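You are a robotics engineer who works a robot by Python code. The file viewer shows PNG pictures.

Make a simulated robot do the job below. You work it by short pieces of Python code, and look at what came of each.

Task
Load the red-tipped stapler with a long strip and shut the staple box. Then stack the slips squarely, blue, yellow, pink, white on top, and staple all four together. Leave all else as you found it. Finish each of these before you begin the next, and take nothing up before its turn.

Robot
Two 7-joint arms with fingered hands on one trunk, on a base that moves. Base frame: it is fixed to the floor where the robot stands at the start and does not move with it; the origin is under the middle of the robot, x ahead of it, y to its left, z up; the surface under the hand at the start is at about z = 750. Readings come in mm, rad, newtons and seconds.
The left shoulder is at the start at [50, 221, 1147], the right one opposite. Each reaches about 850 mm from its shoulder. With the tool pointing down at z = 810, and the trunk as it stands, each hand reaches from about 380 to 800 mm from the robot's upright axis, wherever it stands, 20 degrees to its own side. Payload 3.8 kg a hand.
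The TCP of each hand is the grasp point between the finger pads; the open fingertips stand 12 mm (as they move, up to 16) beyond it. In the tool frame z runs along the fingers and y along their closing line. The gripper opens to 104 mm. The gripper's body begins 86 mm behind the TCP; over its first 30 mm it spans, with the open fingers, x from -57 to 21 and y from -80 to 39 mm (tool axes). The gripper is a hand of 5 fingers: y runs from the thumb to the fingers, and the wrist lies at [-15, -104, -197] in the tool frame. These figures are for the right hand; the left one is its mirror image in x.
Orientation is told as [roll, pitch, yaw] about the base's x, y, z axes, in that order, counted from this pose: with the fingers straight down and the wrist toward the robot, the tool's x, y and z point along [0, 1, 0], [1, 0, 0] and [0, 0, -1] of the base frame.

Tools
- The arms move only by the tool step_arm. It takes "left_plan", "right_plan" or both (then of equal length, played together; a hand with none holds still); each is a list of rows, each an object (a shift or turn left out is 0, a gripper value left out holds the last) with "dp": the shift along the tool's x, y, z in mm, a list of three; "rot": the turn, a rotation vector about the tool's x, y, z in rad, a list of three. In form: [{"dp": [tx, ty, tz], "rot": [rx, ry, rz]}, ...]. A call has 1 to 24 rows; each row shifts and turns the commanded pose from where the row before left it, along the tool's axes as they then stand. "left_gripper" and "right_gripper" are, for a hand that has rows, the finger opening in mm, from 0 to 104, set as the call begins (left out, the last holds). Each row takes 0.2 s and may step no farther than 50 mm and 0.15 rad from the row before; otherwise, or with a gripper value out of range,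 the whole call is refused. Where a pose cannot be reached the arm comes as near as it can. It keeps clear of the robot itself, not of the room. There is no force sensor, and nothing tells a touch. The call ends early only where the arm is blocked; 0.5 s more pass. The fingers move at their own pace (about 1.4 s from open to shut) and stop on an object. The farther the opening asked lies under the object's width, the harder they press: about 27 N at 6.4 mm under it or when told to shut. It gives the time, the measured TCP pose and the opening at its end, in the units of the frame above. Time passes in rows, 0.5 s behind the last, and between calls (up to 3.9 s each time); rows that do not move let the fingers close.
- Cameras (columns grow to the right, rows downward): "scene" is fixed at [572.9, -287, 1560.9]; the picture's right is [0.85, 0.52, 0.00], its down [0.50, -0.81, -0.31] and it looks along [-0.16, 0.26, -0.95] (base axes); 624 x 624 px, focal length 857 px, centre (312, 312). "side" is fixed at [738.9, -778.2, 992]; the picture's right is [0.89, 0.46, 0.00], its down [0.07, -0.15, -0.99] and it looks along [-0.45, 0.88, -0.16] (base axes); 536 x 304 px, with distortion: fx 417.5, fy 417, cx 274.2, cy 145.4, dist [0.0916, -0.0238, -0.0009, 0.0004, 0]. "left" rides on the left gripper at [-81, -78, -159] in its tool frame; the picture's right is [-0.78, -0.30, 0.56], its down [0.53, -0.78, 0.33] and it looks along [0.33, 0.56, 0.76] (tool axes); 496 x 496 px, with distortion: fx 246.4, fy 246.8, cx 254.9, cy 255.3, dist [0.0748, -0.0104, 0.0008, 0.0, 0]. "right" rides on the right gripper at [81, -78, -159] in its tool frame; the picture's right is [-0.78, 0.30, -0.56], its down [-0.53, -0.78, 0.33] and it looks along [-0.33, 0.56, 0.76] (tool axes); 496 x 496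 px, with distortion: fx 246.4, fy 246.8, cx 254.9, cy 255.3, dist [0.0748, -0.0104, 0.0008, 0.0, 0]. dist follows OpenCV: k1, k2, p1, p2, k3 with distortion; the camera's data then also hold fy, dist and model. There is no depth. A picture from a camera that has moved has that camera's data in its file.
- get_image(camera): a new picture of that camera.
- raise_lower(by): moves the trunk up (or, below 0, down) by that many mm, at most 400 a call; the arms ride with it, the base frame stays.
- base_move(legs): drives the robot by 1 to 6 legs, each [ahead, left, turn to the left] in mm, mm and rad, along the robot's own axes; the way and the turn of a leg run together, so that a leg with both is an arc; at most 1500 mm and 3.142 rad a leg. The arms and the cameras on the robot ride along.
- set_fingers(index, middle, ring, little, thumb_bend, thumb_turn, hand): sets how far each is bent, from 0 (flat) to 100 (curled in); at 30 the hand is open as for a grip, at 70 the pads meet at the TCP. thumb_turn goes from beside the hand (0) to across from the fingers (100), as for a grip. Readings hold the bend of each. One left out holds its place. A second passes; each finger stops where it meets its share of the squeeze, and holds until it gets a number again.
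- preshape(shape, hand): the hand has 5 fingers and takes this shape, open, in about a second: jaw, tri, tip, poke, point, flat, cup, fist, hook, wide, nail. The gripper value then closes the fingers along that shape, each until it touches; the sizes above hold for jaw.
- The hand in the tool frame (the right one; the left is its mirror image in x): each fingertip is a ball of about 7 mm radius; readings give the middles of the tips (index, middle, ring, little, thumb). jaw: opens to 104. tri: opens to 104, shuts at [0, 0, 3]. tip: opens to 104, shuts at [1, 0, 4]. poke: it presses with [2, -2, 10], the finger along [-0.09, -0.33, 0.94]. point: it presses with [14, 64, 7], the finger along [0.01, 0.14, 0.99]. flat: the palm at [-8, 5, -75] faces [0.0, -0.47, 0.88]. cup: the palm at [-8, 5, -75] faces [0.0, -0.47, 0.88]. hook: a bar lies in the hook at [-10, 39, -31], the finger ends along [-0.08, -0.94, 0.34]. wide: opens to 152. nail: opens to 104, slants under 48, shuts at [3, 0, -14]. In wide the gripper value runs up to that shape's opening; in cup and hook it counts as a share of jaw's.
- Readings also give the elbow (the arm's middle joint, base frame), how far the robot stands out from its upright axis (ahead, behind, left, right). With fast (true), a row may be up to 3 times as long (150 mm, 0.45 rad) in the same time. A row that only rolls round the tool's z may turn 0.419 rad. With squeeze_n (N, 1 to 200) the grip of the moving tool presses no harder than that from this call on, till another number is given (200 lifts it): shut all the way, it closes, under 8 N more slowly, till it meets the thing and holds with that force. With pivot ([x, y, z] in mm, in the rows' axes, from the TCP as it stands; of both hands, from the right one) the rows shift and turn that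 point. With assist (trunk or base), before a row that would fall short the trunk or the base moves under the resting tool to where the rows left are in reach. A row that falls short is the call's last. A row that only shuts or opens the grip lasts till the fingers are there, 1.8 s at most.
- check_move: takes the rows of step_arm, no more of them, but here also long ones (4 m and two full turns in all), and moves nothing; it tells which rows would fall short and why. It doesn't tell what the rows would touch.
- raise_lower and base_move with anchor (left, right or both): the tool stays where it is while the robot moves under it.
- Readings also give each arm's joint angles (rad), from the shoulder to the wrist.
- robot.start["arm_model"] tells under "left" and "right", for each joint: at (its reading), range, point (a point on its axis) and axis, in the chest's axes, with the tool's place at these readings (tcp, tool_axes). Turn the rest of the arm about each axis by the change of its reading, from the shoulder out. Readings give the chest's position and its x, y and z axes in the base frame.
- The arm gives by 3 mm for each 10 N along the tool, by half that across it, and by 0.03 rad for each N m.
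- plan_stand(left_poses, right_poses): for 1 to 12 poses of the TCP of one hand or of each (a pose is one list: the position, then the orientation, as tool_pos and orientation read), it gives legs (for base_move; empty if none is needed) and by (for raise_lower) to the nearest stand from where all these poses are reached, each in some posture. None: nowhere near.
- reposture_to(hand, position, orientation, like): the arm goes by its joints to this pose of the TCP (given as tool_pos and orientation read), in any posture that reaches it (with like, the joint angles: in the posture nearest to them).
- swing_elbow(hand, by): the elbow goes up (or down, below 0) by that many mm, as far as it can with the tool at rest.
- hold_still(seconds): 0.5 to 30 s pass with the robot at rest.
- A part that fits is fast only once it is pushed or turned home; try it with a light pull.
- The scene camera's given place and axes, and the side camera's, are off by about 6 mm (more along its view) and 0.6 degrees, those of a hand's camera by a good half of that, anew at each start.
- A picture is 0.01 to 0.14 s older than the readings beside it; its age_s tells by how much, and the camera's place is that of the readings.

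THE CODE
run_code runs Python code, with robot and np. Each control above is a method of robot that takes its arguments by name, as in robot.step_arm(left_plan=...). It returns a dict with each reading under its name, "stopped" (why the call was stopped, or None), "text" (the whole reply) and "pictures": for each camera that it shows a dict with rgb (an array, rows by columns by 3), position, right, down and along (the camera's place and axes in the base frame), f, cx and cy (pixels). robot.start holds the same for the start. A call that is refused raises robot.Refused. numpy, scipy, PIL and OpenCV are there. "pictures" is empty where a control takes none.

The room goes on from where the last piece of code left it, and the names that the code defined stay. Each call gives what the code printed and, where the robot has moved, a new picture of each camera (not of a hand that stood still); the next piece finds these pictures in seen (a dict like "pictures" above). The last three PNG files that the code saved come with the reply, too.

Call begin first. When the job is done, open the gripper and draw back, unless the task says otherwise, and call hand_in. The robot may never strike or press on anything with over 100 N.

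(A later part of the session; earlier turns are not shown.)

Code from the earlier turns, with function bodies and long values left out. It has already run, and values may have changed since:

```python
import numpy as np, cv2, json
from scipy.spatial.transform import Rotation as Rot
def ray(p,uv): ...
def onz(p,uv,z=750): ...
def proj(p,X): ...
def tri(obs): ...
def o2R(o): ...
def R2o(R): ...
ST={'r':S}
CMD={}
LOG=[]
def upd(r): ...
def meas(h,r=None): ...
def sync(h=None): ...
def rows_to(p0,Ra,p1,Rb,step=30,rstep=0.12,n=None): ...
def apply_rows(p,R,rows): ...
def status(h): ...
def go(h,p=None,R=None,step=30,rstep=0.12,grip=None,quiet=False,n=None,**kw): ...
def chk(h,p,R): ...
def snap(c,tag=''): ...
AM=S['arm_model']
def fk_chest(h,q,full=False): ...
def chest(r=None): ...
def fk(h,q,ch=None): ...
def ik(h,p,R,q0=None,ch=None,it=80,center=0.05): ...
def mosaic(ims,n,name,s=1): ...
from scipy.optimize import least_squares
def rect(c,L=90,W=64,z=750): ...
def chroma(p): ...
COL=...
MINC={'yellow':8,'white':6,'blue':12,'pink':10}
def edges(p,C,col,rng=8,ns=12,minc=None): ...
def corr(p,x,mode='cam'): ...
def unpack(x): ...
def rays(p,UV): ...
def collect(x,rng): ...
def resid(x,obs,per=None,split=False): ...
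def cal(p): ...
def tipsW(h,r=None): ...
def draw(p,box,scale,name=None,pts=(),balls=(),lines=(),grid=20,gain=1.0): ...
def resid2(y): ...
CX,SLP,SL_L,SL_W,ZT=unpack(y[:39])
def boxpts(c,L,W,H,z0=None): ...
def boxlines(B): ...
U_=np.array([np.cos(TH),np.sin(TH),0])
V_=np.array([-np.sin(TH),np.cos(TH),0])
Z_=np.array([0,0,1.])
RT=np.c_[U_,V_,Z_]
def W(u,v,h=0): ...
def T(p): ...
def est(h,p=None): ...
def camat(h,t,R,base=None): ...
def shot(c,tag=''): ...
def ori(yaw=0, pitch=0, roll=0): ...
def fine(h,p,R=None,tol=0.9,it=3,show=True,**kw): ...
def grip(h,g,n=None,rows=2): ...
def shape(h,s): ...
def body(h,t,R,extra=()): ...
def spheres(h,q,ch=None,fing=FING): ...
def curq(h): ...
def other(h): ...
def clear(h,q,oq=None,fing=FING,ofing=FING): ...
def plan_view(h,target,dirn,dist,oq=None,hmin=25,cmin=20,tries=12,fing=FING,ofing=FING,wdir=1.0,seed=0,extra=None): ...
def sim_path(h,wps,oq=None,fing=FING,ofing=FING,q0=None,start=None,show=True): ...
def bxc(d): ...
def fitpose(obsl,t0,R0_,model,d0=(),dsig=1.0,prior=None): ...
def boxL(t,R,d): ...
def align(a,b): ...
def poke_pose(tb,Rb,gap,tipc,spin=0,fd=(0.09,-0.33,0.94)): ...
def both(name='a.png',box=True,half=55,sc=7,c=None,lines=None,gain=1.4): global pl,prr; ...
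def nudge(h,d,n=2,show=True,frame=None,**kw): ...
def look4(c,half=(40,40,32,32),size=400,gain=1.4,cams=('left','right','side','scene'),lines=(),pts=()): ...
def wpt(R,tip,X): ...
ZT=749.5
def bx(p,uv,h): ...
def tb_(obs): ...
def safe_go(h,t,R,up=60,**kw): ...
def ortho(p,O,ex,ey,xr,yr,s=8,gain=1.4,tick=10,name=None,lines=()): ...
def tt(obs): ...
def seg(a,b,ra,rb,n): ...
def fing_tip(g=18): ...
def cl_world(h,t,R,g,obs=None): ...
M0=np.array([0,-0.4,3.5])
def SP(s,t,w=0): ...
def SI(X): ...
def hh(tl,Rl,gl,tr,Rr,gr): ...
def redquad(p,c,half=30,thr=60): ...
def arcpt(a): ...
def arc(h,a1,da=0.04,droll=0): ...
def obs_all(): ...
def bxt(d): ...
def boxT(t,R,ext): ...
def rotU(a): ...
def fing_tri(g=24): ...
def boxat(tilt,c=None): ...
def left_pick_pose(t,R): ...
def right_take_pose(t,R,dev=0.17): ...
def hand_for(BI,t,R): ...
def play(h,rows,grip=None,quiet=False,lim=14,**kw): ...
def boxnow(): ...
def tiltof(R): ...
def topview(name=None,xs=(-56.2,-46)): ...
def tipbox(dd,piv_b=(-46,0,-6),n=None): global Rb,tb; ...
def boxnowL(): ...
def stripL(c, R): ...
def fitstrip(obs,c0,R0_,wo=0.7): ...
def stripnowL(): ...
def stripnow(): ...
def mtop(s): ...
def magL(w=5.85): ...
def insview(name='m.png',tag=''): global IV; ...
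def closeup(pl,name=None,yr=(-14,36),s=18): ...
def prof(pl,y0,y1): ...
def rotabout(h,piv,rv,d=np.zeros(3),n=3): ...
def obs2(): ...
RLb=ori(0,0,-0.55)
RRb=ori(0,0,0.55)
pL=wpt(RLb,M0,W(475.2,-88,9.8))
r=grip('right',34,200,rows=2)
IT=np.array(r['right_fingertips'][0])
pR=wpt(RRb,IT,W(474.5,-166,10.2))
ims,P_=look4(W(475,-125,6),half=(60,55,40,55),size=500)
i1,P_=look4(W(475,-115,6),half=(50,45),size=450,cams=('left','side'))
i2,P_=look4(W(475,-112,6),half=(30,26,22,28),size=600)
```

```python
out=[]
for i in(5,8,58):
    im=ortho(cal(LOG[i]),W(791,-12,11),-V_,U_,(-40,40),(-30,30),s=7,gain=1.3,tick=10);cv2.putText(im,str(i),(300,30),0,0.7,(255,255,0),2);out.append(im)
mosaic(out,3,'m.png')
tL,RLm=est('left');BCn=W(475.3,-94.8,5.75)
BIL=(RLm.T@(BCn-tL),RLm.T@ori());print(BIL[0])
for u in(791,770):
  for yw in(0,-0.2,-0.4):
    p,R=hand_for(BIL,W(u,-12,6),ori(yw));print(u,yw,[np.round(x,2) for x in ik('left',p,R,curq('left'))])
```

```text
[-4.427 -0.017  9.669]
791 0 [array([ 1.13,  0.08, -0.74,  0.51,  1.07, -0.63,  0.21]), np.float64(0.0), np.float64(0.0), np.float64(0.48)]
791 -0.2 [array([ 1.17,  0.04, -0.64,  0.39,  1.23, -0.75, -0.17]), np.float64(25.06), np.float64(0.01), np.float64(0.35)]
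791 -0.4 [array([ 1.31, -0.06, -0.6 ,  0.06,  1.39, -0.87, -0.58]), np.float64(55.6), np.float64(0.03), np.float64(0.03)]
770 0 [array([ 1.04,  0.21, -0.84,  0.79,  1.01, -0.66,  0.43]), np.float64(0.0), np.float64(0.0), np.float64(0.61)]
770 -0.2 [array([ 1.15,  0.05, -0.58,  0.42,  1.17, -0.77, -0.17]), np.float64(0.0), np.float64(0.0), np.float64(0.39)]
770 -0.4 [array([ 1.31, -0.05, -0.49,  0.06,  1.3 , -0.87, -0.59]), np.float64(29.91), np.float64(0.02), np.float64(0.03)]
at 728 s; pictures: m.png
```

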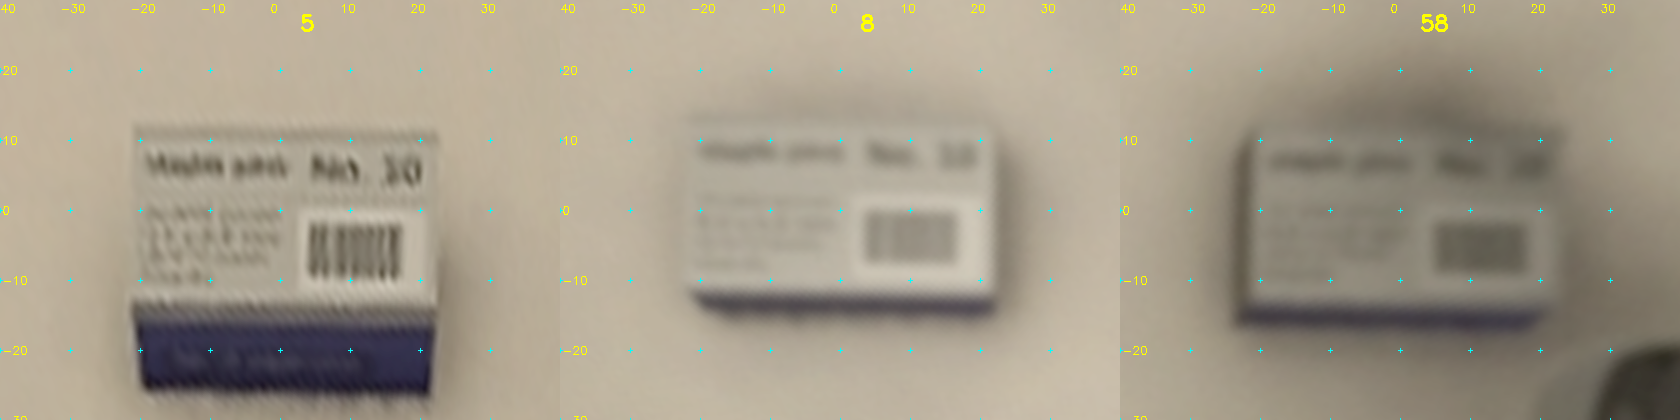

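```python
go('right',W(480,-300,130),ori(0,0,0.4),quiet=True,step=25)
pB,RB_=hand_for(BIL,W(789,-12,5.75),ori())
print(chk('left',CMD['left'][0]+Z_*85,CMD['left'][1]).split('\n')[0])
q,res=sim_path('left',[(CMD['left'][0]+Z_*85,CMD['left'][1]),(pB+Z_*85,RB_),(pB+Z_*10,RB_)])
grip('left',10,7,rows=2)
go('left',CMD['left'][0]+Z_*12,quiet=True,step=5)
go('left',CMD['left'][0]+Z_*73,quiet=True,step=18)
print(chk('left',pB+Z_*85,RB_))
ims,P_=look4(boxnowL()[0],half=(50,40),size=500,cams=('left','side'),lines=boxL(*boxnowL(),(44,24.3,11.5)));mosaic(ims,2,'m.png')
```

```text
every row is in reach
  leg: ikerr 0.0 0.000 margin 0.27 clear 172 h 29 [ 0.47  0.55 -0.88  2.25  0.26 -1.23  1.31]
  leg: ikerr 0.0 0.000 margin 0.34 clear 180 h 84 [ 1.15  0.24 -0.81  0.87  0.98 -0.82  0.52]
  leg: ikerr 0.0 0.000 margin 0.53 clear 342 h 9 [ 1.12  0.13 -0.8   0.61  1.07 -0.65  0.3 ]
left gap 21.0 tips [[-0.3, 16.9, 3.7], [9.2, -1.9, -57.7], [24.6, -4.6, -65.3], [37.4, -5.7, -69.6], [-0.3, -16.5, 3.5]] bend [61.0, 100.0, 100.0, 100.0, 62.0, 100.0]
every row is in reach
left fingertips at the last pose, as now bent (base frame): [[743.0, -312.0, 843.0], [737.0, -269.0, 889.0], [741.0, -252.0, 885.0], [745.0, -240.0, 885.0], [709.0, -299.0, 844.0]]
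at 733 s; pictures: scene, right, left, side, m.png
```

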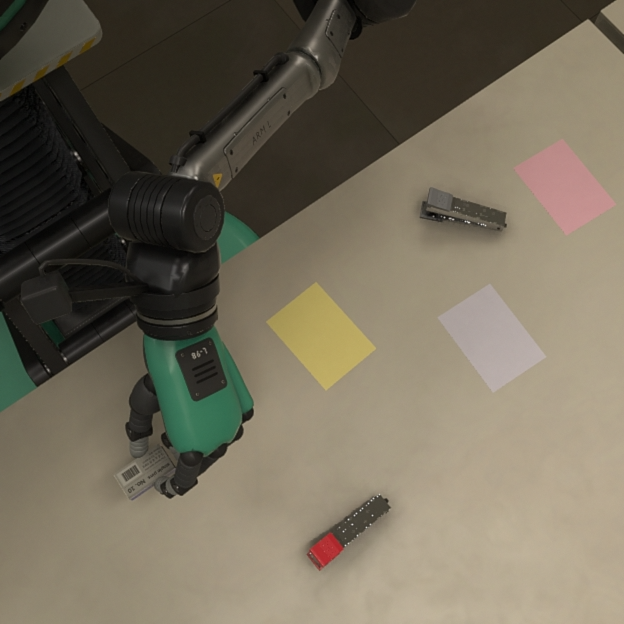

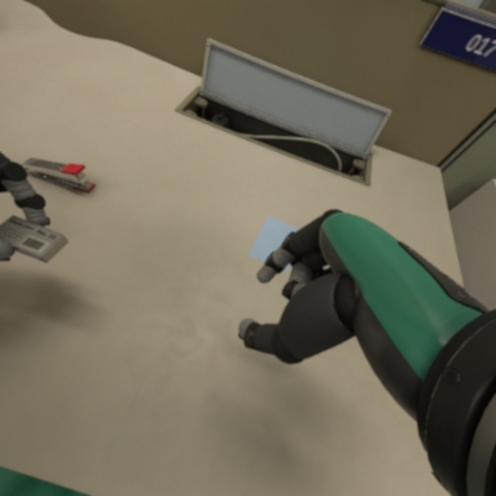

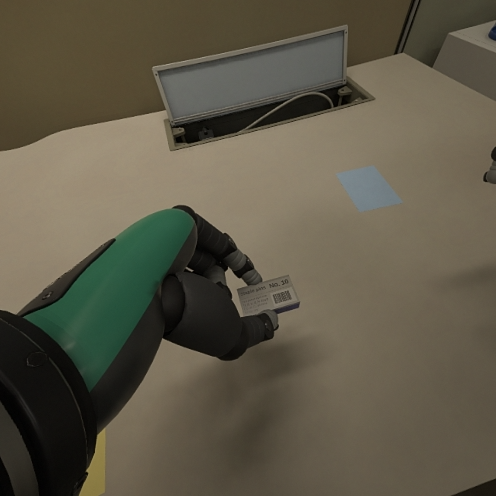

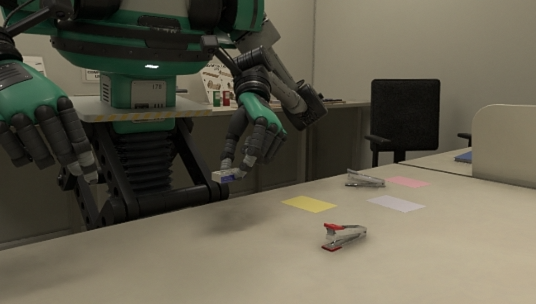

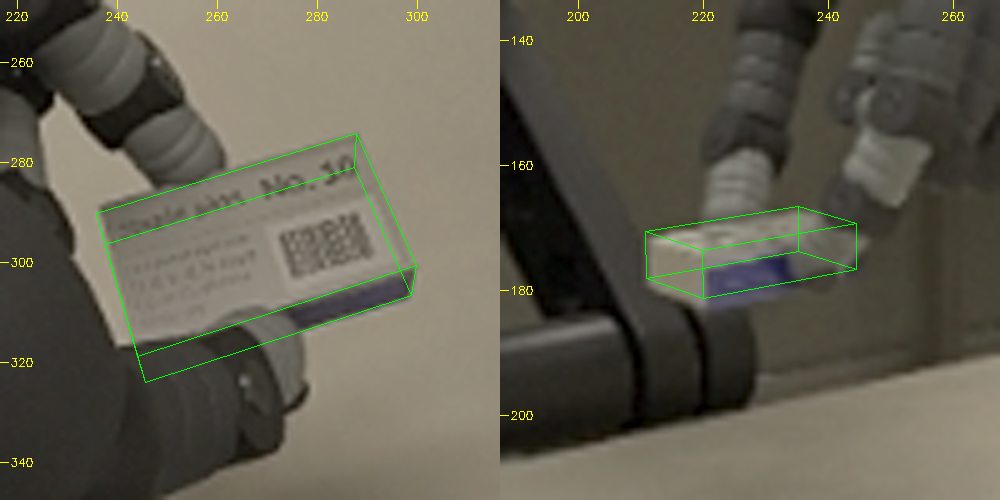

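```python
go('left',pB+Z_*85,RB_,quiet=True,step=25)
fine('left',pB+Z_*10,RB_,step=15)
for k in range(2):
    hb=T(boxnowL()[0])[2];print(hb)
    if hb>6.6: go('left',CMD['left'][0]-Z_*(hb-6.2),quiet=True,n=3)
print(T(boxnowL()[0]));BFIN=boxnowL()
grip('left',36,7,rows=6);grip('left',40,200,rows=1)
go('left',CMD['left'][0]+Z_*25,quiet=True,step=8)
go('left',CMD['left'][0]+Z_*35+V_*25-U_*25,quiet=True,step=15)
ims,P_=look4(BFIN[0],half=(36,30),size=600,cams=('left','side'));mosaic(ims+[ortho(P_['left'],W(791,-12,11),-V_,U_,(-40,40),(-30,30),s=7,gain=1.3,tick=10)],3,'m.png')
```

```text
left at [788.781  -4.373  22.237] err [-0.198 -1.182  0.529] 0.006 k 3 gap 21.4 q [ 1.09  0.12 -0.73  0.65  0.99 -0.68  0.32]
16.275946121008815
8.577534595751104
[790.032 -13.662   6.021]
left gap 32.1 tips [[0.6, 22.7, 3.7], [8.4, -3.7, -50.5], [24.3, -7.5, -58.4], [36.2, -8.3, -64.4], [-1.6, -21.9, 3.1]] bend [58.0, 95.0, 97.0, 98.0, 58.0, 100.0]
left gap 37.9 tips [[0.0, 28.0, 3.6], [9.3, -4.0, -47.6], [23.6, -7.6, -55.5], [36.1, -7.8, -62.4], [-1.0, -26.8, 3.3]] bend [53.0, 93.0, 95.0, 96.0, 56.0, 100.0]
at 749 s; pictures: scene, left, side, m.png
```

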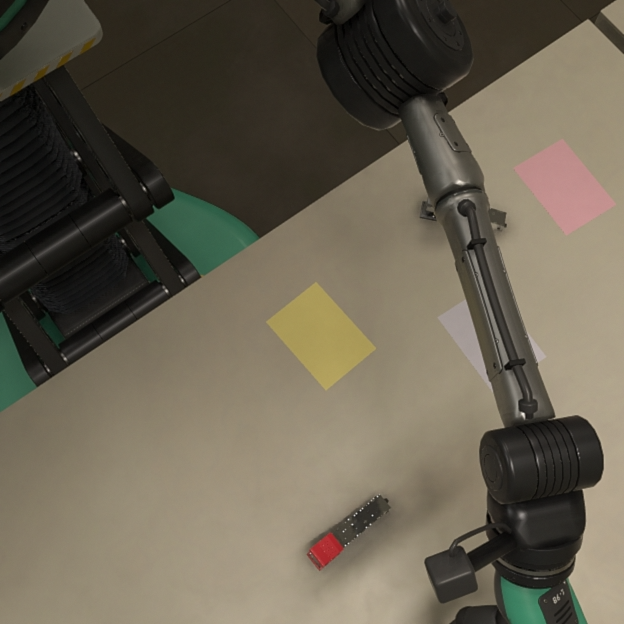

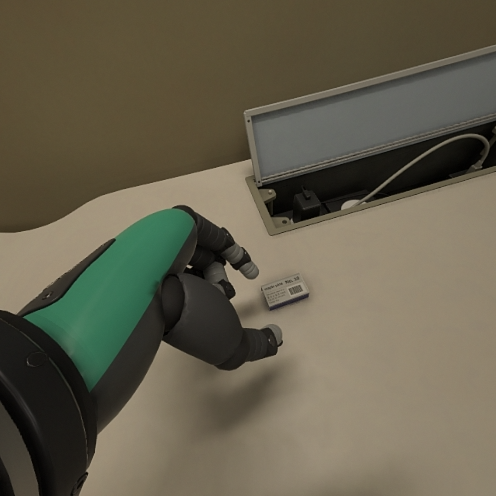

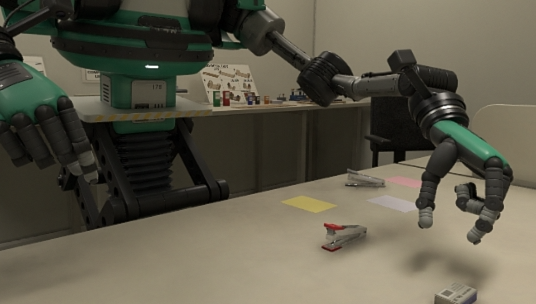

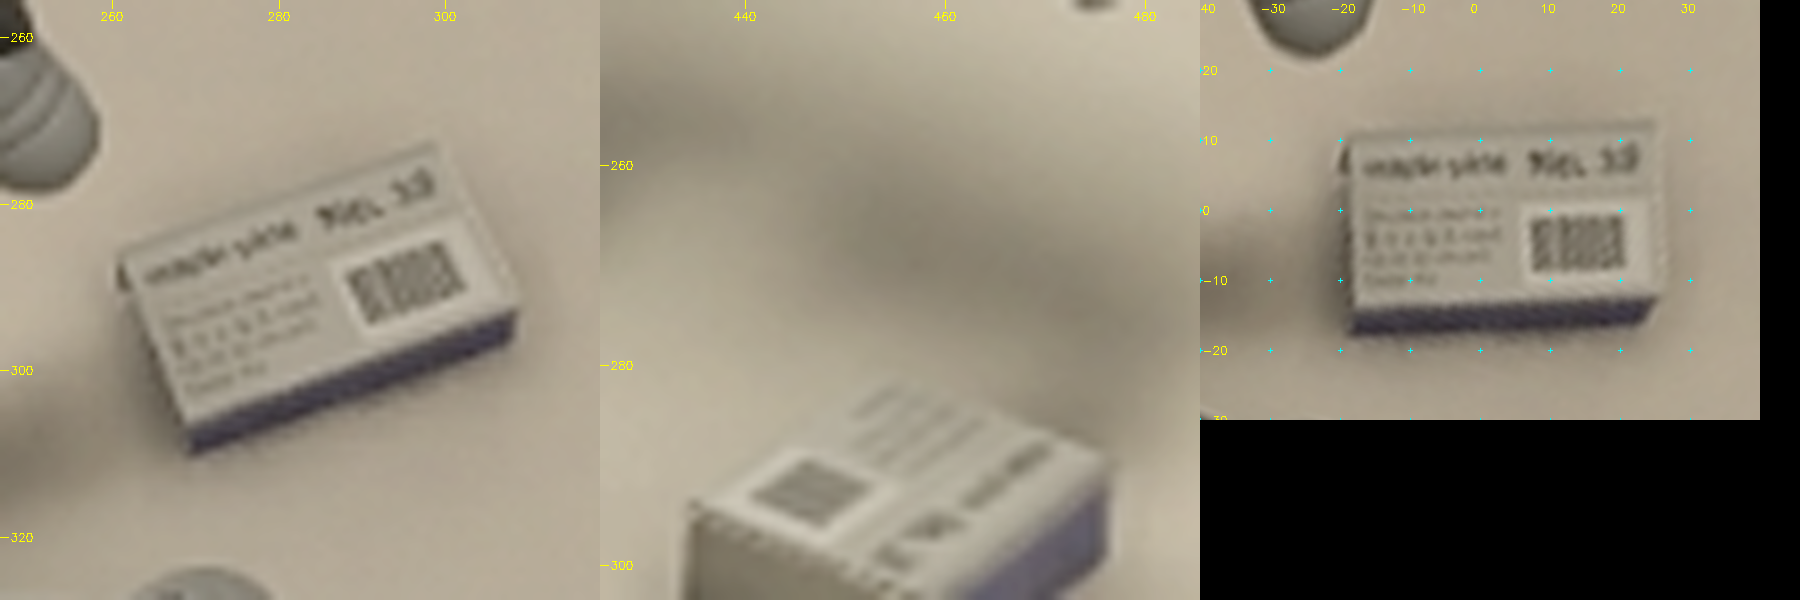

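```python
def obs3(): return np.array([np.r_[SP(s,t),20] for s,t in((70,18),(45,14),(20,10),(0,8))]+[np.r_[W(790,v,5),18] for v in(-2,-28)]+[np.r_[W(u,v,15),30] for u,v in((401,273),(430,300),(460,328))])
tv,Rv,qv=plan_view('left',W(790,-37,8),RT@np.array([-0.7,0,0.8]),110,cmin=18,hmin=20,extra=obs3(),tries=14,wdir=1.5)
print(chk('left',tv+Z_*60,Rv).split('\n')[0])
```

```text
view cost 0.4 tcp [836.884  86.211  32.252] ori [ 0.607 -0.174 -0.277] dist 125 ang 0.03 ab [ 0.68 -0.39] clear 58 h 20 q [ 1.33 -0.08 -1.51  0.3   0.31 -0.67  0.65]
every row is in reach
at 749 s; pictures: scene, side
```

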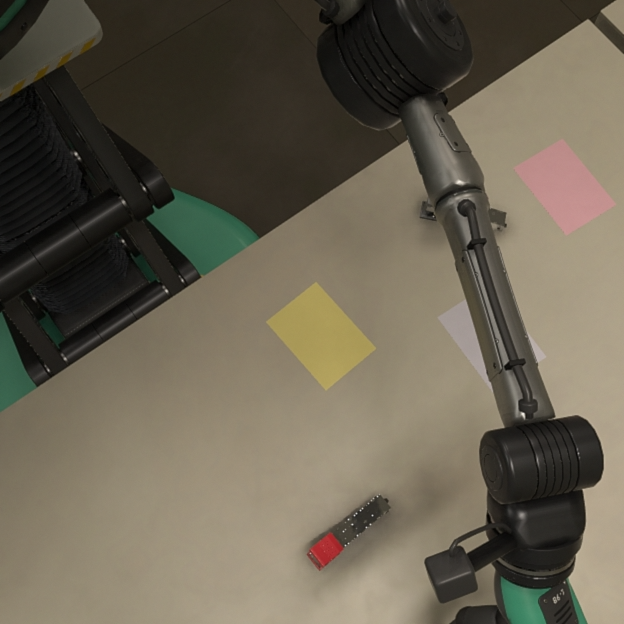

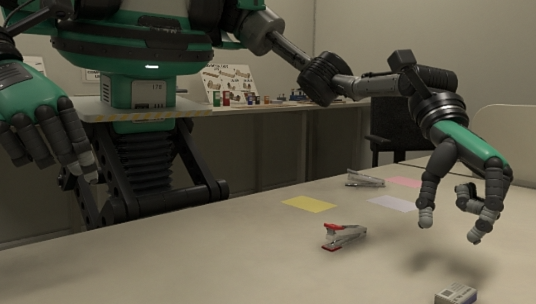

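```python
grip('left',20,200,rows=2)
safe_go('left',tv+Z_*4,Rv,up=50)
pl=shot('left');print(T(pl['position']))
uv=proj(pl,W(790,-25,8))
mosaic([draw(pl,(uv[0]-70,uv[1]-70,min(uv[0]+70,496),uv[1]+70),5,gain=1.4),ortho(pl,W(791,-12,11.5),-V_,U_,(-25,35),(-25,20),s=14,gain=1.3,tick=5)],2,'m.png')
```

```text
left gap 18.0 tips [[0.4, 17.6, 4.6], [8.6, -3.4, -47.2], [24.8, -7.9, -55.3], [35.9, -7.9, -61.4], [0.0, -16.8, 2.1]] bend [62.0, 93.0, 95.0, 96.0, 62.0, 100.0]
path ikerr 0.0 margin 0.33 clear 285 h 24
[704.462 -39.979 106.764]
at 755 s; pictures: scene, left, side, m.png
```

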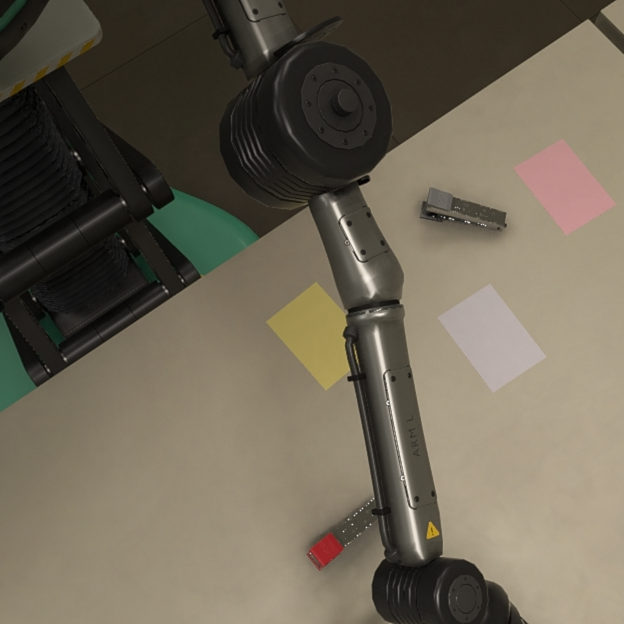

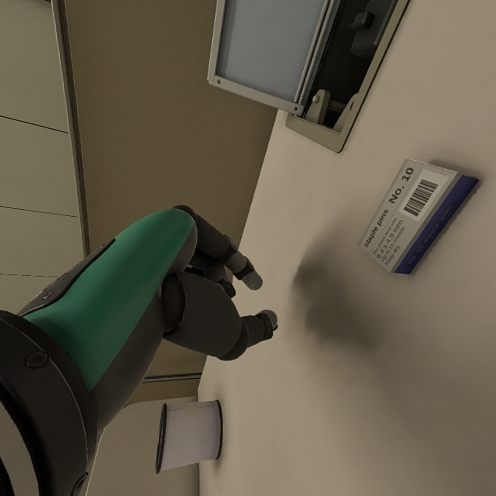

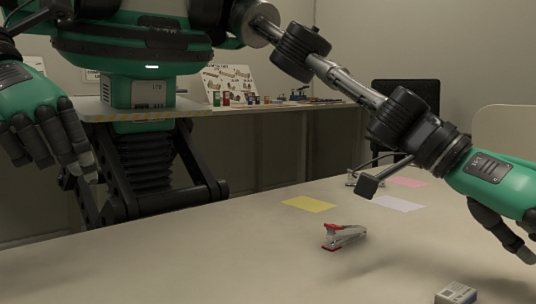

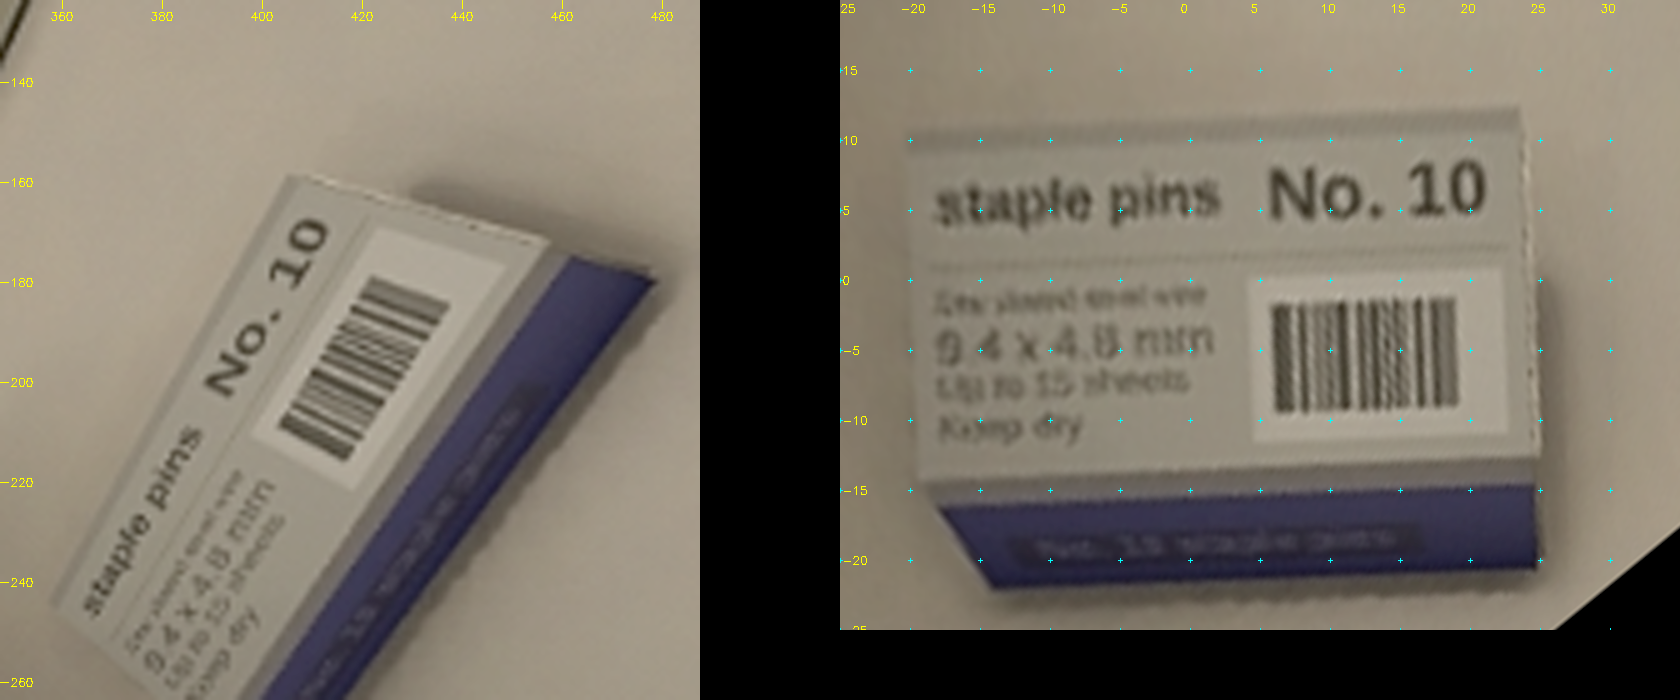

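```python
go('left',CMD['left'][0]+Z_*70,quiet=True,step=25)
go('left',W(620,130,160),ori(-0.3,0,-0.3),quiet=True,step=30)
print({k:ST['r'][k] for k in ST['r'] if 'stands' in k or 'base' in k or 'chest' in k})
go('right',W(520,-230,110),ori(0,0,0),quiet=True,step=25)
r=shape('right','flat');print('flat',r['right_fingertips'],r['right_bend'])
a=shot('side');ims=[draw(a,(0,60,300,260),2.5,gain=1.3)]
r=upd(robot.set_fingers(index=20,middle=20,ring=20,little=20,hand='right'));print('20',r['right_fingertips'],r['right_bend'])
a=shot('side');ims.append(draw(a,(0,60,300,260),2.5,gain=1.3))
mosaic(ims,2,'m.png')
```

```text
{'stands out': [606.0, 389.0, 529.0, 583.0], 'chest position': [55.8, -75.8, 1154.8], 'chest axes': [[0.9155, -0.3772, -0.1397], [0.3809, 0.9246, 0.0002], [0.1291, -0.0534, 0.9902]]}
flat [[10.8, 92.6, -21.4], [-10.5, 100.4, -12.6], [-31.7, 89.0, -16.0], [-54.1, 66.8, -27.9], [45.8, 54.1, -47.4]] [4.0, 5.0, 8.0, 15.0, 34.0, 6.0]
20 [[8.5, 73.2, -3.5], [-11.8, 77.3, -0.2], [-29.4, 72.7, -4.1], [-49.1, 61.8, -23.7], [40.8, 57.0, -47.4]] [21.0, 19.0, 20.0, 21.0, 33.0, 9.0]
at 762 s; pictures: scene, right, left, side, m.png
```

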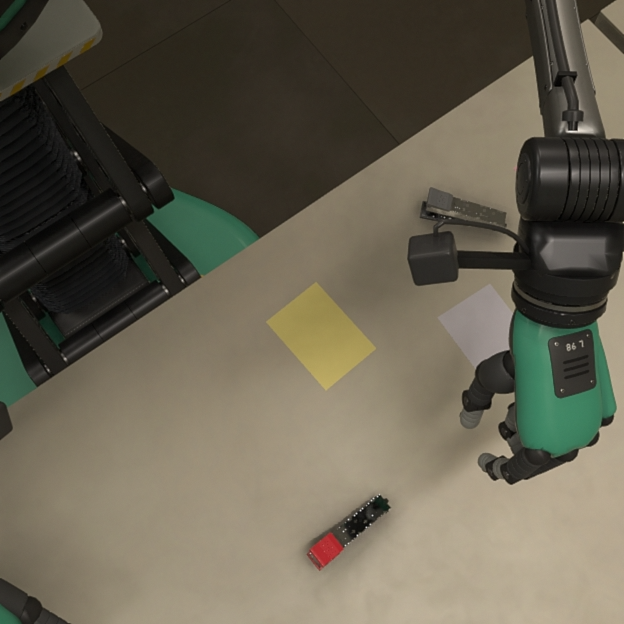

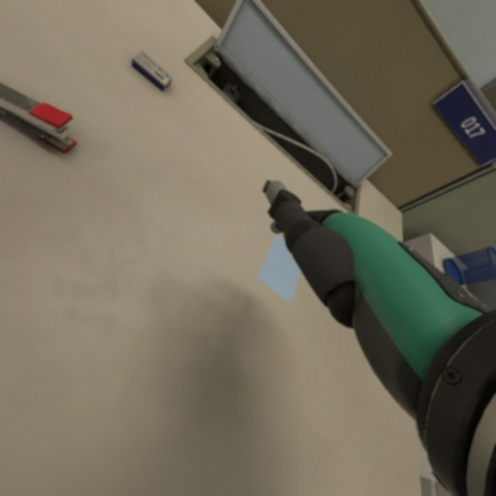

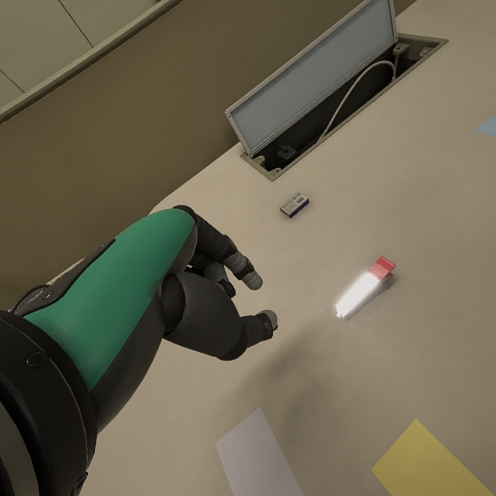

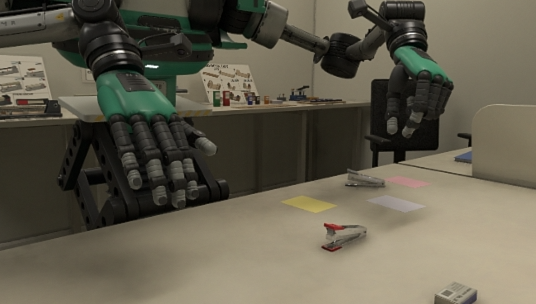

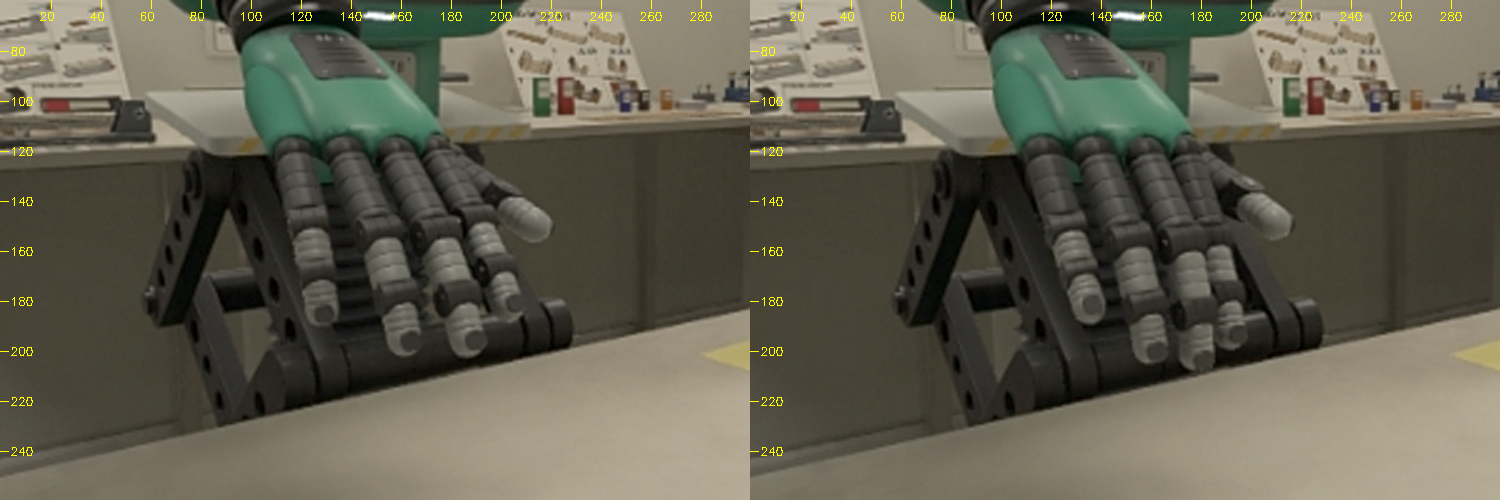

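```python
print(COL,MINC,SL_L,SL_W)
def corners(s,h=0.3):
    u,v,a=s;eu=np.array([np.cos(a),np.sin(a)]);ev=np.array([-np.sin(a),np.cos(a)])
    return np.array([W(*(np.array([u,v])+i*eu*SL_L/2+j*ev*SL_W/2),h) for i,j in((-1,-1),(1,-1),(1,1),(-1,1))])
def fitslip(col,s0,pics,h=0.3,it=3,rng=8,show=True,sides=(0,1,2,3),ns=12):
    s=np.array(s0,float)
    for k in range(it):
        pts=[]
        for p in pics:
            for e,uv in edges(p,corners(s,h),col,rng=rng if k==0 else 3,ns=ns):
                if e in sides: pts.append((e,T(onz(p,uv,ZT+h))[:2]))
        if len(pts)<5: print('few points',len(pts));return s
        E=np.array([e for e,_ in pts]);X=np.array([x for _,x in pts])
        def f(x):
            d=X-x[:2];a=d@[np.cos(x[2]),np.sin(x[2])];b=d@[-np.sin(x[2]),np.cos(x[2])]
            r=np.select([E==0,E==1,E==2,E==3],[-b-SL_W/2,a-SL_L/2,b-SL_W/2,-a-SL_L/2])
            return np.r_[r,(x-s)*[0.01,0.01,0.3]]
        o=least_squares(f,s,loss='soft_l1',f_scale=0.4);s=o.x
    r=o.fun[:-3]
    if show: print(col,'u %.1f v %.1f yaw %.4f'%tuple(s),'n',[int((E==e).sum()) for e in range(4)],'side res',[round(float(np.median(r[E==e])),2) if (E==e).any() else None for e in range(4)],'rms %.2f'%np.sqrt(np.mean(r**2)))
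    return s
SLT={'yellow':(444.7,109.5,0.070),'white':(545.6,243.2,-0.053),'pink':(464.8,410.1,-0.069),'blue':(644.7,-310.8,-0.087)}
r=upd(robot.set_fingers(index=17,middle=3,ring=17.5,little=8,hand='right'));upd(robot.hold_still(seconds=0.6));tp=np.array(ST['r']['right_fingertips']);print(tp)
DR={'right':(tp[0]+tp[2])/2}
go('right',wpt(ori(-0.087),DR['right'],W(640,-311,70)),ori(-0.087),step=25)
pr=shot('right');sc=shot('scene')
SLT['blue']=fitslip('blue',SLT['blue'],[pr]);fitslip('yellow',SLT['yellow'],[sc])
draw(pr,(150,130,400,380),3,'m.png',lines=[np.r_[corners(SLT['blue']),corners(SLT['blue'])[:1]]],gain=1.2);
```

```text
{'yellow': array([ 0.5,  0.5, -1. ]), 'white': array([-0.5, -0.5,  1. ]), 'blue': array([-1.,  0.,  1.]), 'pink': array([ 1., -1.,  0.])} {'yellow': 8, 'white': 6, 'blue': 12, 'pink': 10} 91.44791268183123 65.38066216758982
[[  7.8  76.2  -6.4]
 [-10.8 101.8 -15.7]
 [-28.6  77.   -6.9]
 [-53.4  70.2 -29.9]
 [ 40.8  57.  -47.4]]
right t 764.6 pos [ 412.2 -490.5  814.3] ori [ 0.     0.003 -0.486] err [ 3.458 -2.523  1.45 ] [ 0.001  0.003 -0.006] gap 41.3 q [ 0.61  1.06 -0.75  2.06  0.56 -1.21  0.97] stop None
blue u 645.2 v -311.0 yaw -0.0877 n [12, 12, 12, 12] side res [-0.06, -0.02, -0.02, -0.02] rms 0.10
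yellow u 445.0 v 109.3 yaw 0.0694 n [12, 12, 12, 12] side res [-0.1, -0.16, -0.09, -0.18] rms 0.15
at 765 s; pictures: scene, right, side, m.png
```

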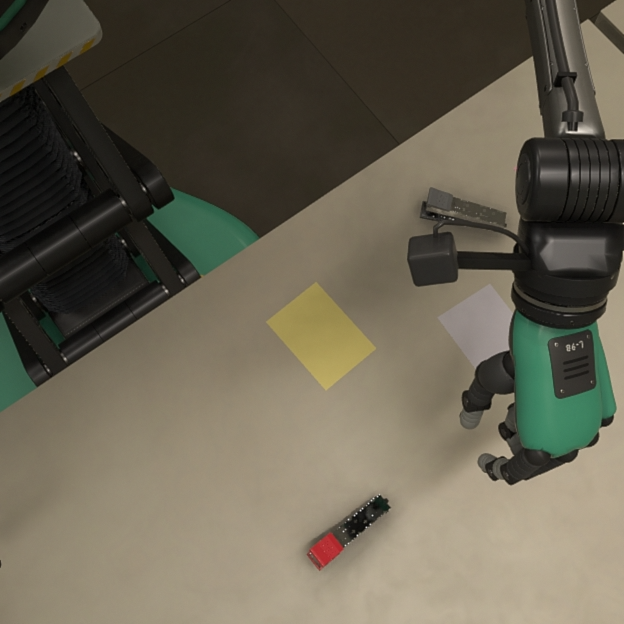

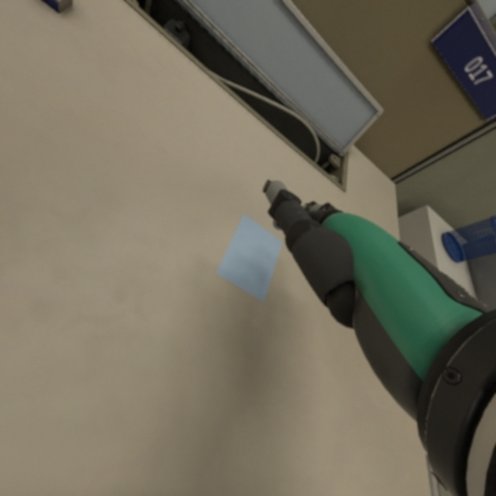

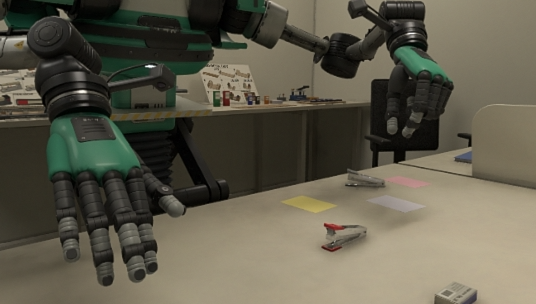

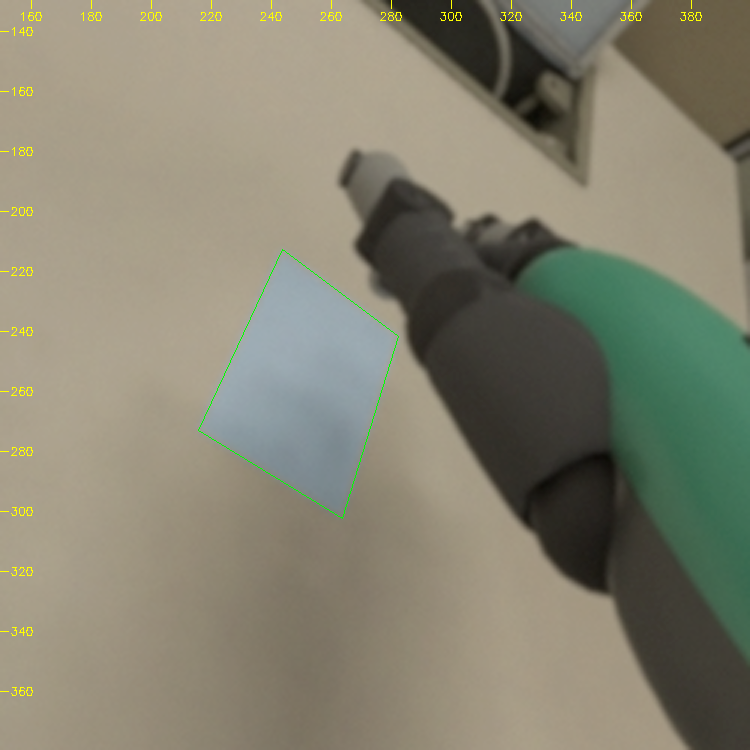

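```python
def tipsT(h,idx=(0,2)):
    p=shot(h);return np.array([T(b) for b in p['B'][list(idx)]]).round(1),p
sb=SLT['blue'];Rd=ori(sb[2])
fine('right',wpt(Rd,DR['right'],W(sb[0],sb[1],14)),Rd,step=15)
for k in range(4):
    nudge('right',-Z_*(4 if k==0 else 2),show=False)
    t_,p=tipsT('right');print(t_.tolist(),'lag',(est('right',p)[0]-CMD['right'][0])[2].round(1),p['tips'][[0,2]].tolist())
go('right',CMD['right'][0]-U_*20,quiet=True,step=5)
t_,p=tipsT('right');print(t_.tolist(),p['tips'][[0,2]].tolist())
s1=fitslip('blue',sb-[20,0,0],[p])
sd=shot('side');uv=proj(sd,W(sb[0]-20,sb[1],0))
mosaic([draw(p,(200,150,380,330),3.5,lines=[np.r_[corners(s1),corners(s1)[:1]]],gain=1.2)],1,'m.png')
```

```text
right at [ 569.793 -293.957    8.171] err [0.035 0.014 0.821] 0.006 k 3 gap 41.3 q [ 0.55  1.   -0.8   1.95  0.44 -1.1   0.99]
[[645.9, -293.6, 10.2], [643.4, -329.9, 10.7]] lag 1.3 [[7.8, 76.2, -6.4], [-28.6, 77.0, -6.9]]
[[646.6, -293.7, 8.8], [644.1, -330.0, 9.3]] lag 2.1 [[7.8, 76.2, -6.4], [-28.6, 77.0, -6.9]]
[[646.6, -292.8, 7.6], [642.9, -329.2, 8.6]] lag 3.0 [[8.0, 77.3, -5.9], [-28.6, 77.0, -6.9]]
[[647.4, -292.8, 6.1], [644.4, -329.1, 6.1]] lag 2.0 [[7.8, 76.7, -6.9], [-28.6, 77.0, -6.9]]
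[[628.6, -292.7, 6.9], [625.9, -328.8, 7.3]] [[7.6, 77.4, -7.0], [-28.6, 78.0, -7.4]]
blue u 627.3 v -309.2 yaw -0.1181 n [0, 0, 6, 12] side res [None, None, 0.02, 0.01] rms 0.06
at 772 s; pictures: scene, right, side, m.png
```

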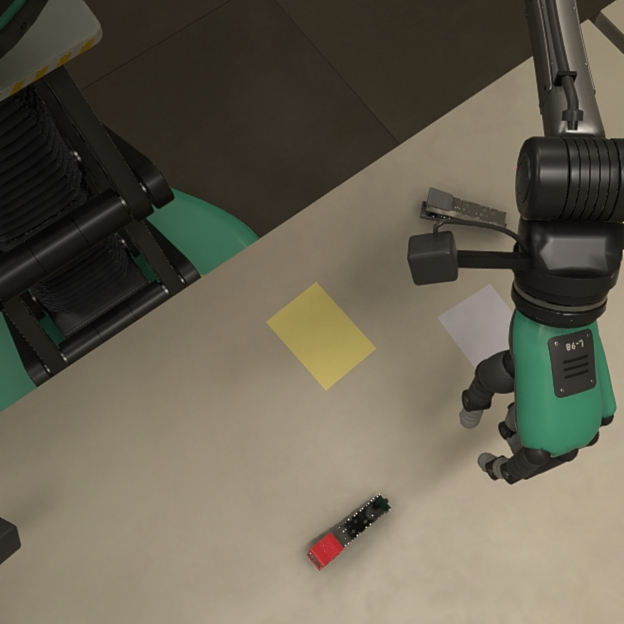

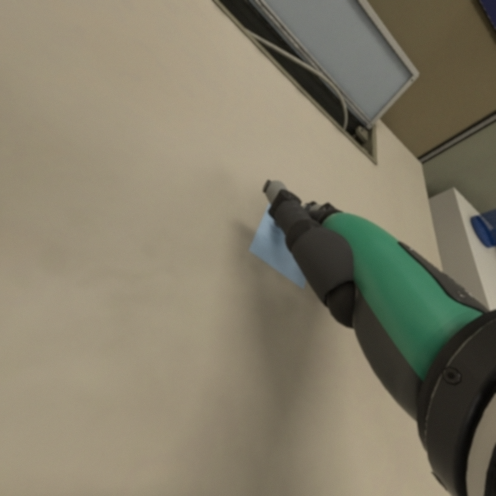

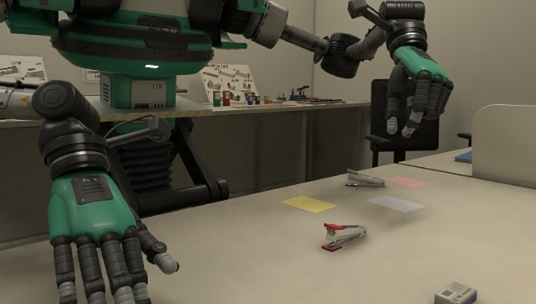

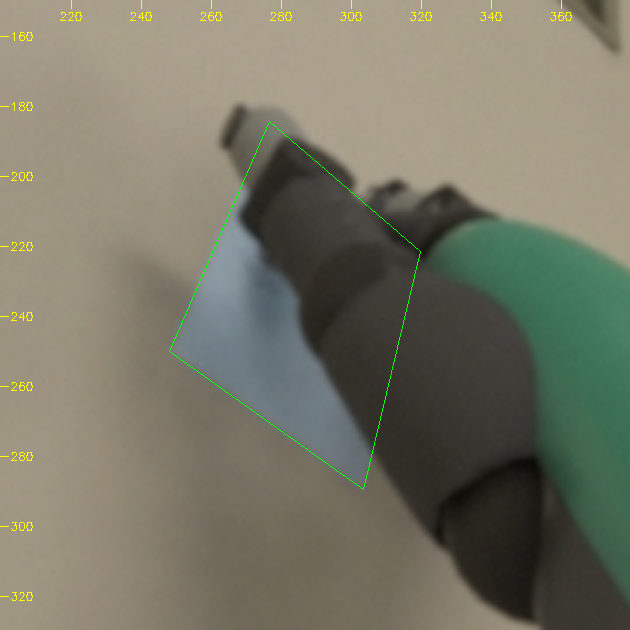

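```python
def dragto(h,s_from,s_to,step=12,dz=0):
    p,R=CMD[h];c0=W(s_from[0],s_from[1],0);c1=W(s_to[0],s_to[1],0);da=s_to[2]-s_from[2]
    n=max(2,int(max(np.linalg.norm(c1-c0)/step,abs(da)/0.05)));rows=[];pa,Ra=p,R
    for k in range(1,n+1):
        G=Rot.from_rotvec([0,0,da*k/n]).as_matrix();p2=c0+(c1-c0)*k/n+G@(p-c0)+Z_*dz*k/n;R2=G@R
        rows+=rows_to(pa,Ra,p2,R2,n=1);pa,Ra=p2,R2
    return play(h,rows,quiet=True)
dragto('right',s1,(560,-200,-0.03))
t_,p=tipsT('right');print(t_.tolist(),p['tips'][[0,2]].tolist())
s1=fitslip('blue',(560,-200,-0.03),[p],rng=14)
ch0=chest();print(T(ch0[0]))
def pinchR(kind,psi):
    z=RT@np.array([np.cos(psi),np.sin(psi),0]);y=Z_*(1 if kind=='A' else -1);return np.c_[np.cross(y,z),y,z]
rng=np.random.default_rng(0)
def bestik(h,p,R,ch,n=8):
    rg=np.array(AM[h]['range']);out=[]
    for k in range(n):
        q0=rg.mean(1)+rng.normal(size=7)*0.6 if k else np.array([0.5,0.5,-0.5,1.6,0.5,-0.8,0.6])
        q,e,er,mg=ik(h,p,R,np.clip(q0,rg[:,0]+.1,rg[:,1]-.1),ch)
        if e<1 and er<0.01: out.append((mg,q))
    out.sort(key=lambda x:-x[0]);return out[0] if out else (None,None)
for du in(-230,):
  ch=(ch0[0]+U_*du,ch0[1])
  for kind in'AB':
    for psi in(-0.6,-0.3,0,0.3):
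      for v in(-50,100):
        R=pinchR(kind,psi);mg,q=bestik('left',W(312,v,0),R,ch)
        if mg is None: print(kind,psi,v,'none');continue
        c,r,t,_=spheres('left',q,ch);tr=(np.linalg.norm((c-ch[0])[:,:2],axis=1)-r)[:-1].min()
        print(du,kind,psi,v,'margin %.2f'%mg,q.round(2),'axis dist %.0f'%tr,'elbow',T(c[-5]).round())
```

```text
[[559.8, -184.7, 7.8], [558.9, -220.9, 7.1]] [[7.6, 78.7, -8.0], [-28.6, 78.0, -7.4]]
blue u 559.2 v -201.8 yaw -0.0367 n [0, 0, 6, 12] side res [None, None, -0.01, -0.01] rms 0.06
[ 80.198 -47.914 403.8  ]
-230 A -0.6 -50 margin 0.61 [ 0.3   0.21 -0.84  0.95  0.35  1.29 -0.03] axis dist 218 elbow [-46. 212. 115.]
-230 A -0.6 100 margin 0.63 [ 0.2   0.42 -0.6   1.    0.25  1.38  0.24] axis dist 272 elbow [-71. 277. 127.]
-230 A -0.3 -50 margin 0.52 [ 0.24  0.12 -0.84  0.97  0.53  1.32 -0.36] axis dist 187 elbow [-63. 185. 109.]
-230 A -0.3 100 margin 0.71 [ 0.07  0.32 -0.52  1.12  0.36  1.29 -0.05] axis dist 241 elbow [-104.  251.  116.]
-230 A 0 -50 margin 0.36 [ 0.24 -0.04 -0.83  0.85  0.67  1.46 -0.62] axis dist 146 elbow [-62. 141. 111.]
-230 A 0 100 margin 0.65 [ 0.06  0.25 -0.59  1.14  0.6   1.35 -0.41] axis dist 217 elbow [-108.  228.  110.]
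-230 A 0.3 -50 margin 0.17 [ 0.49 -0.18 -1.32  0.52 -1.8  -1.84  2.3 ] axis dist 138 elbow [ -6.  92. 137.]
-230 A 0.3 100 margin 0.50 [ 0.09  0.09 -0.58  1.06  0.71  1.47 -0.67] axis dist 176 elbow [-100.  185.  105.]
-230 B -0.6 -50 margin 0.60 [ 0.84  0.72 -1.56  1.91 -0.16 -0.73 -1.9 ] axis dist 258 elbow [ 43. 343. 215.]
-230 B -0.6 100 margin 0.52 [ 0.77  1.14 -1.49  1.99 -0.24 -0.39 -1.83] axis dist 333 elbow [-21. 426. 279.]
-230 B -0.3 -50 margin 0.63 [ 0.64  0.55 -1.39  1.88 -0.3  -1.05 -1.83] axis dist 224 elbow [ 19. 301. 169.]
-230 B -0.3 100 margin 0.47 [ 0.54  1.   -1.28  2.05 -0.3  -0.76 -1.76] axis dist 283 elbow [-33. 405. 235.]
-230 B 0 -50 margin 0.71 [ 0.48  0.32 -1.24  1.76 -0.47 -1.3  -1.78] axis dist 203 elbow [ -7. 240. 132.]
-230 B 0 100 margin 0.49 [ 0.43  0.8  -1.17  2.02 -0.37 -1.11 -1.7 ] axis dist 248 elbow [-37. 365. 188.]
-230 B 0.3 -50 margin 0.48 [ 0.4   0.08 -1.12  1.57 -0.65 -1.48 -1.7 ] axis dist 174 elbow [-23. 169. 118.]
-230 B 0.3 100 margin 0.60 [ 0.31  0.54 -1.01  1.92 -0.49 -1.36 -1.69] axis dist 236 elbow [-50. 302. 142.]
at 774 s; pictures: scene, right, side
```

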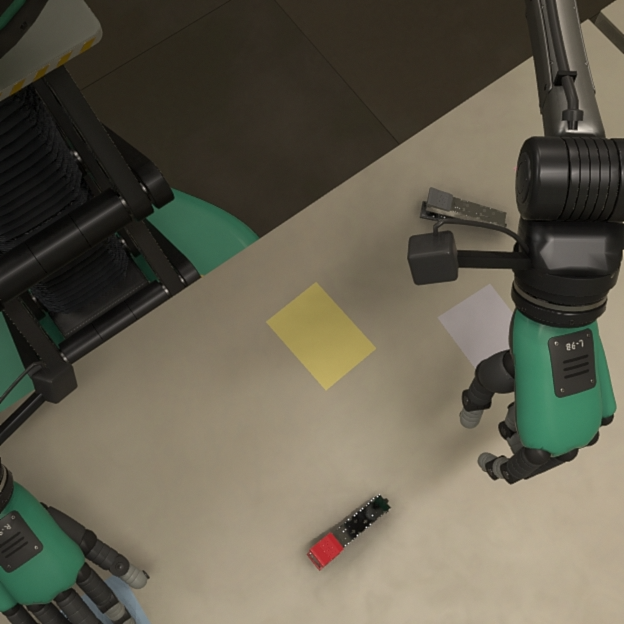

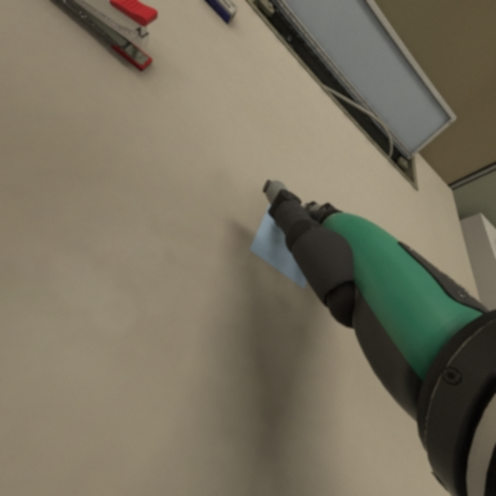

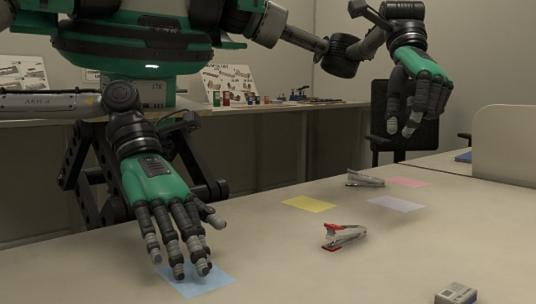

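```python
go('right',CMD['right'][0]+Z_*60,quiet=True,step=12)
p=shot('right');SLT['blue']=fitslip('blue',s1,[p])
r=upd(robot.base_move(legs=[[-230,0,0]]));print(r['stopped'],r['text'][:300]);sync('left');sync('right')
print(T(chest()[0]),(RT.T@chest()[1]).round(3))
p=shot('right');sc=shot('scene');fitslip('blue',SLT['blue'],[p]);fitslip('yellow',SLT['yellow'],[shot('left')])
print(T(meas('right')[0]),T(meas('left')[0]))
```

```text
few points 4
None time: 777.9
left_tool_pos: [408.1, -28.6, 911.3]
left_orientation: [-0.301, -0.001, -0.684]
left_finger_gap: 18.1
left_shape: tip
left_bend: [61.0, 93.0, 95.0, 96.0, 63.0, 100.0]
left_fingertips: [[0.4, 17.6, 4.6], [8.3, -3.9, -46.8], [24.8, -7.9, -55.3], [35.9, -7.9, -61.4], [0.0, -16.8, 2.1]]
left
[-151.613  -50.268  404.7  ] [[ 0.99  -0.008  0.137]
 [ 0.008  1.     0.001]
 [-0.137  0.     0.991]]
blue u 533.2 v -192.4 yaw 0.0817 n [5, 7, 4, 4] side res [0.04, -0.07, 0.44, 0.09] rms 3.48
yellow u 444.7 v 108.4 yaw 0.0654 n [12, 7, 7, 12] side res [-0.1, -0.22, -0.23, -0.14] rms 0.33
[ 251.346 -191.035   60.1  ] [387.881 130.046 161.8  ]
at 778 s; pictures: scene, right, left, side
```

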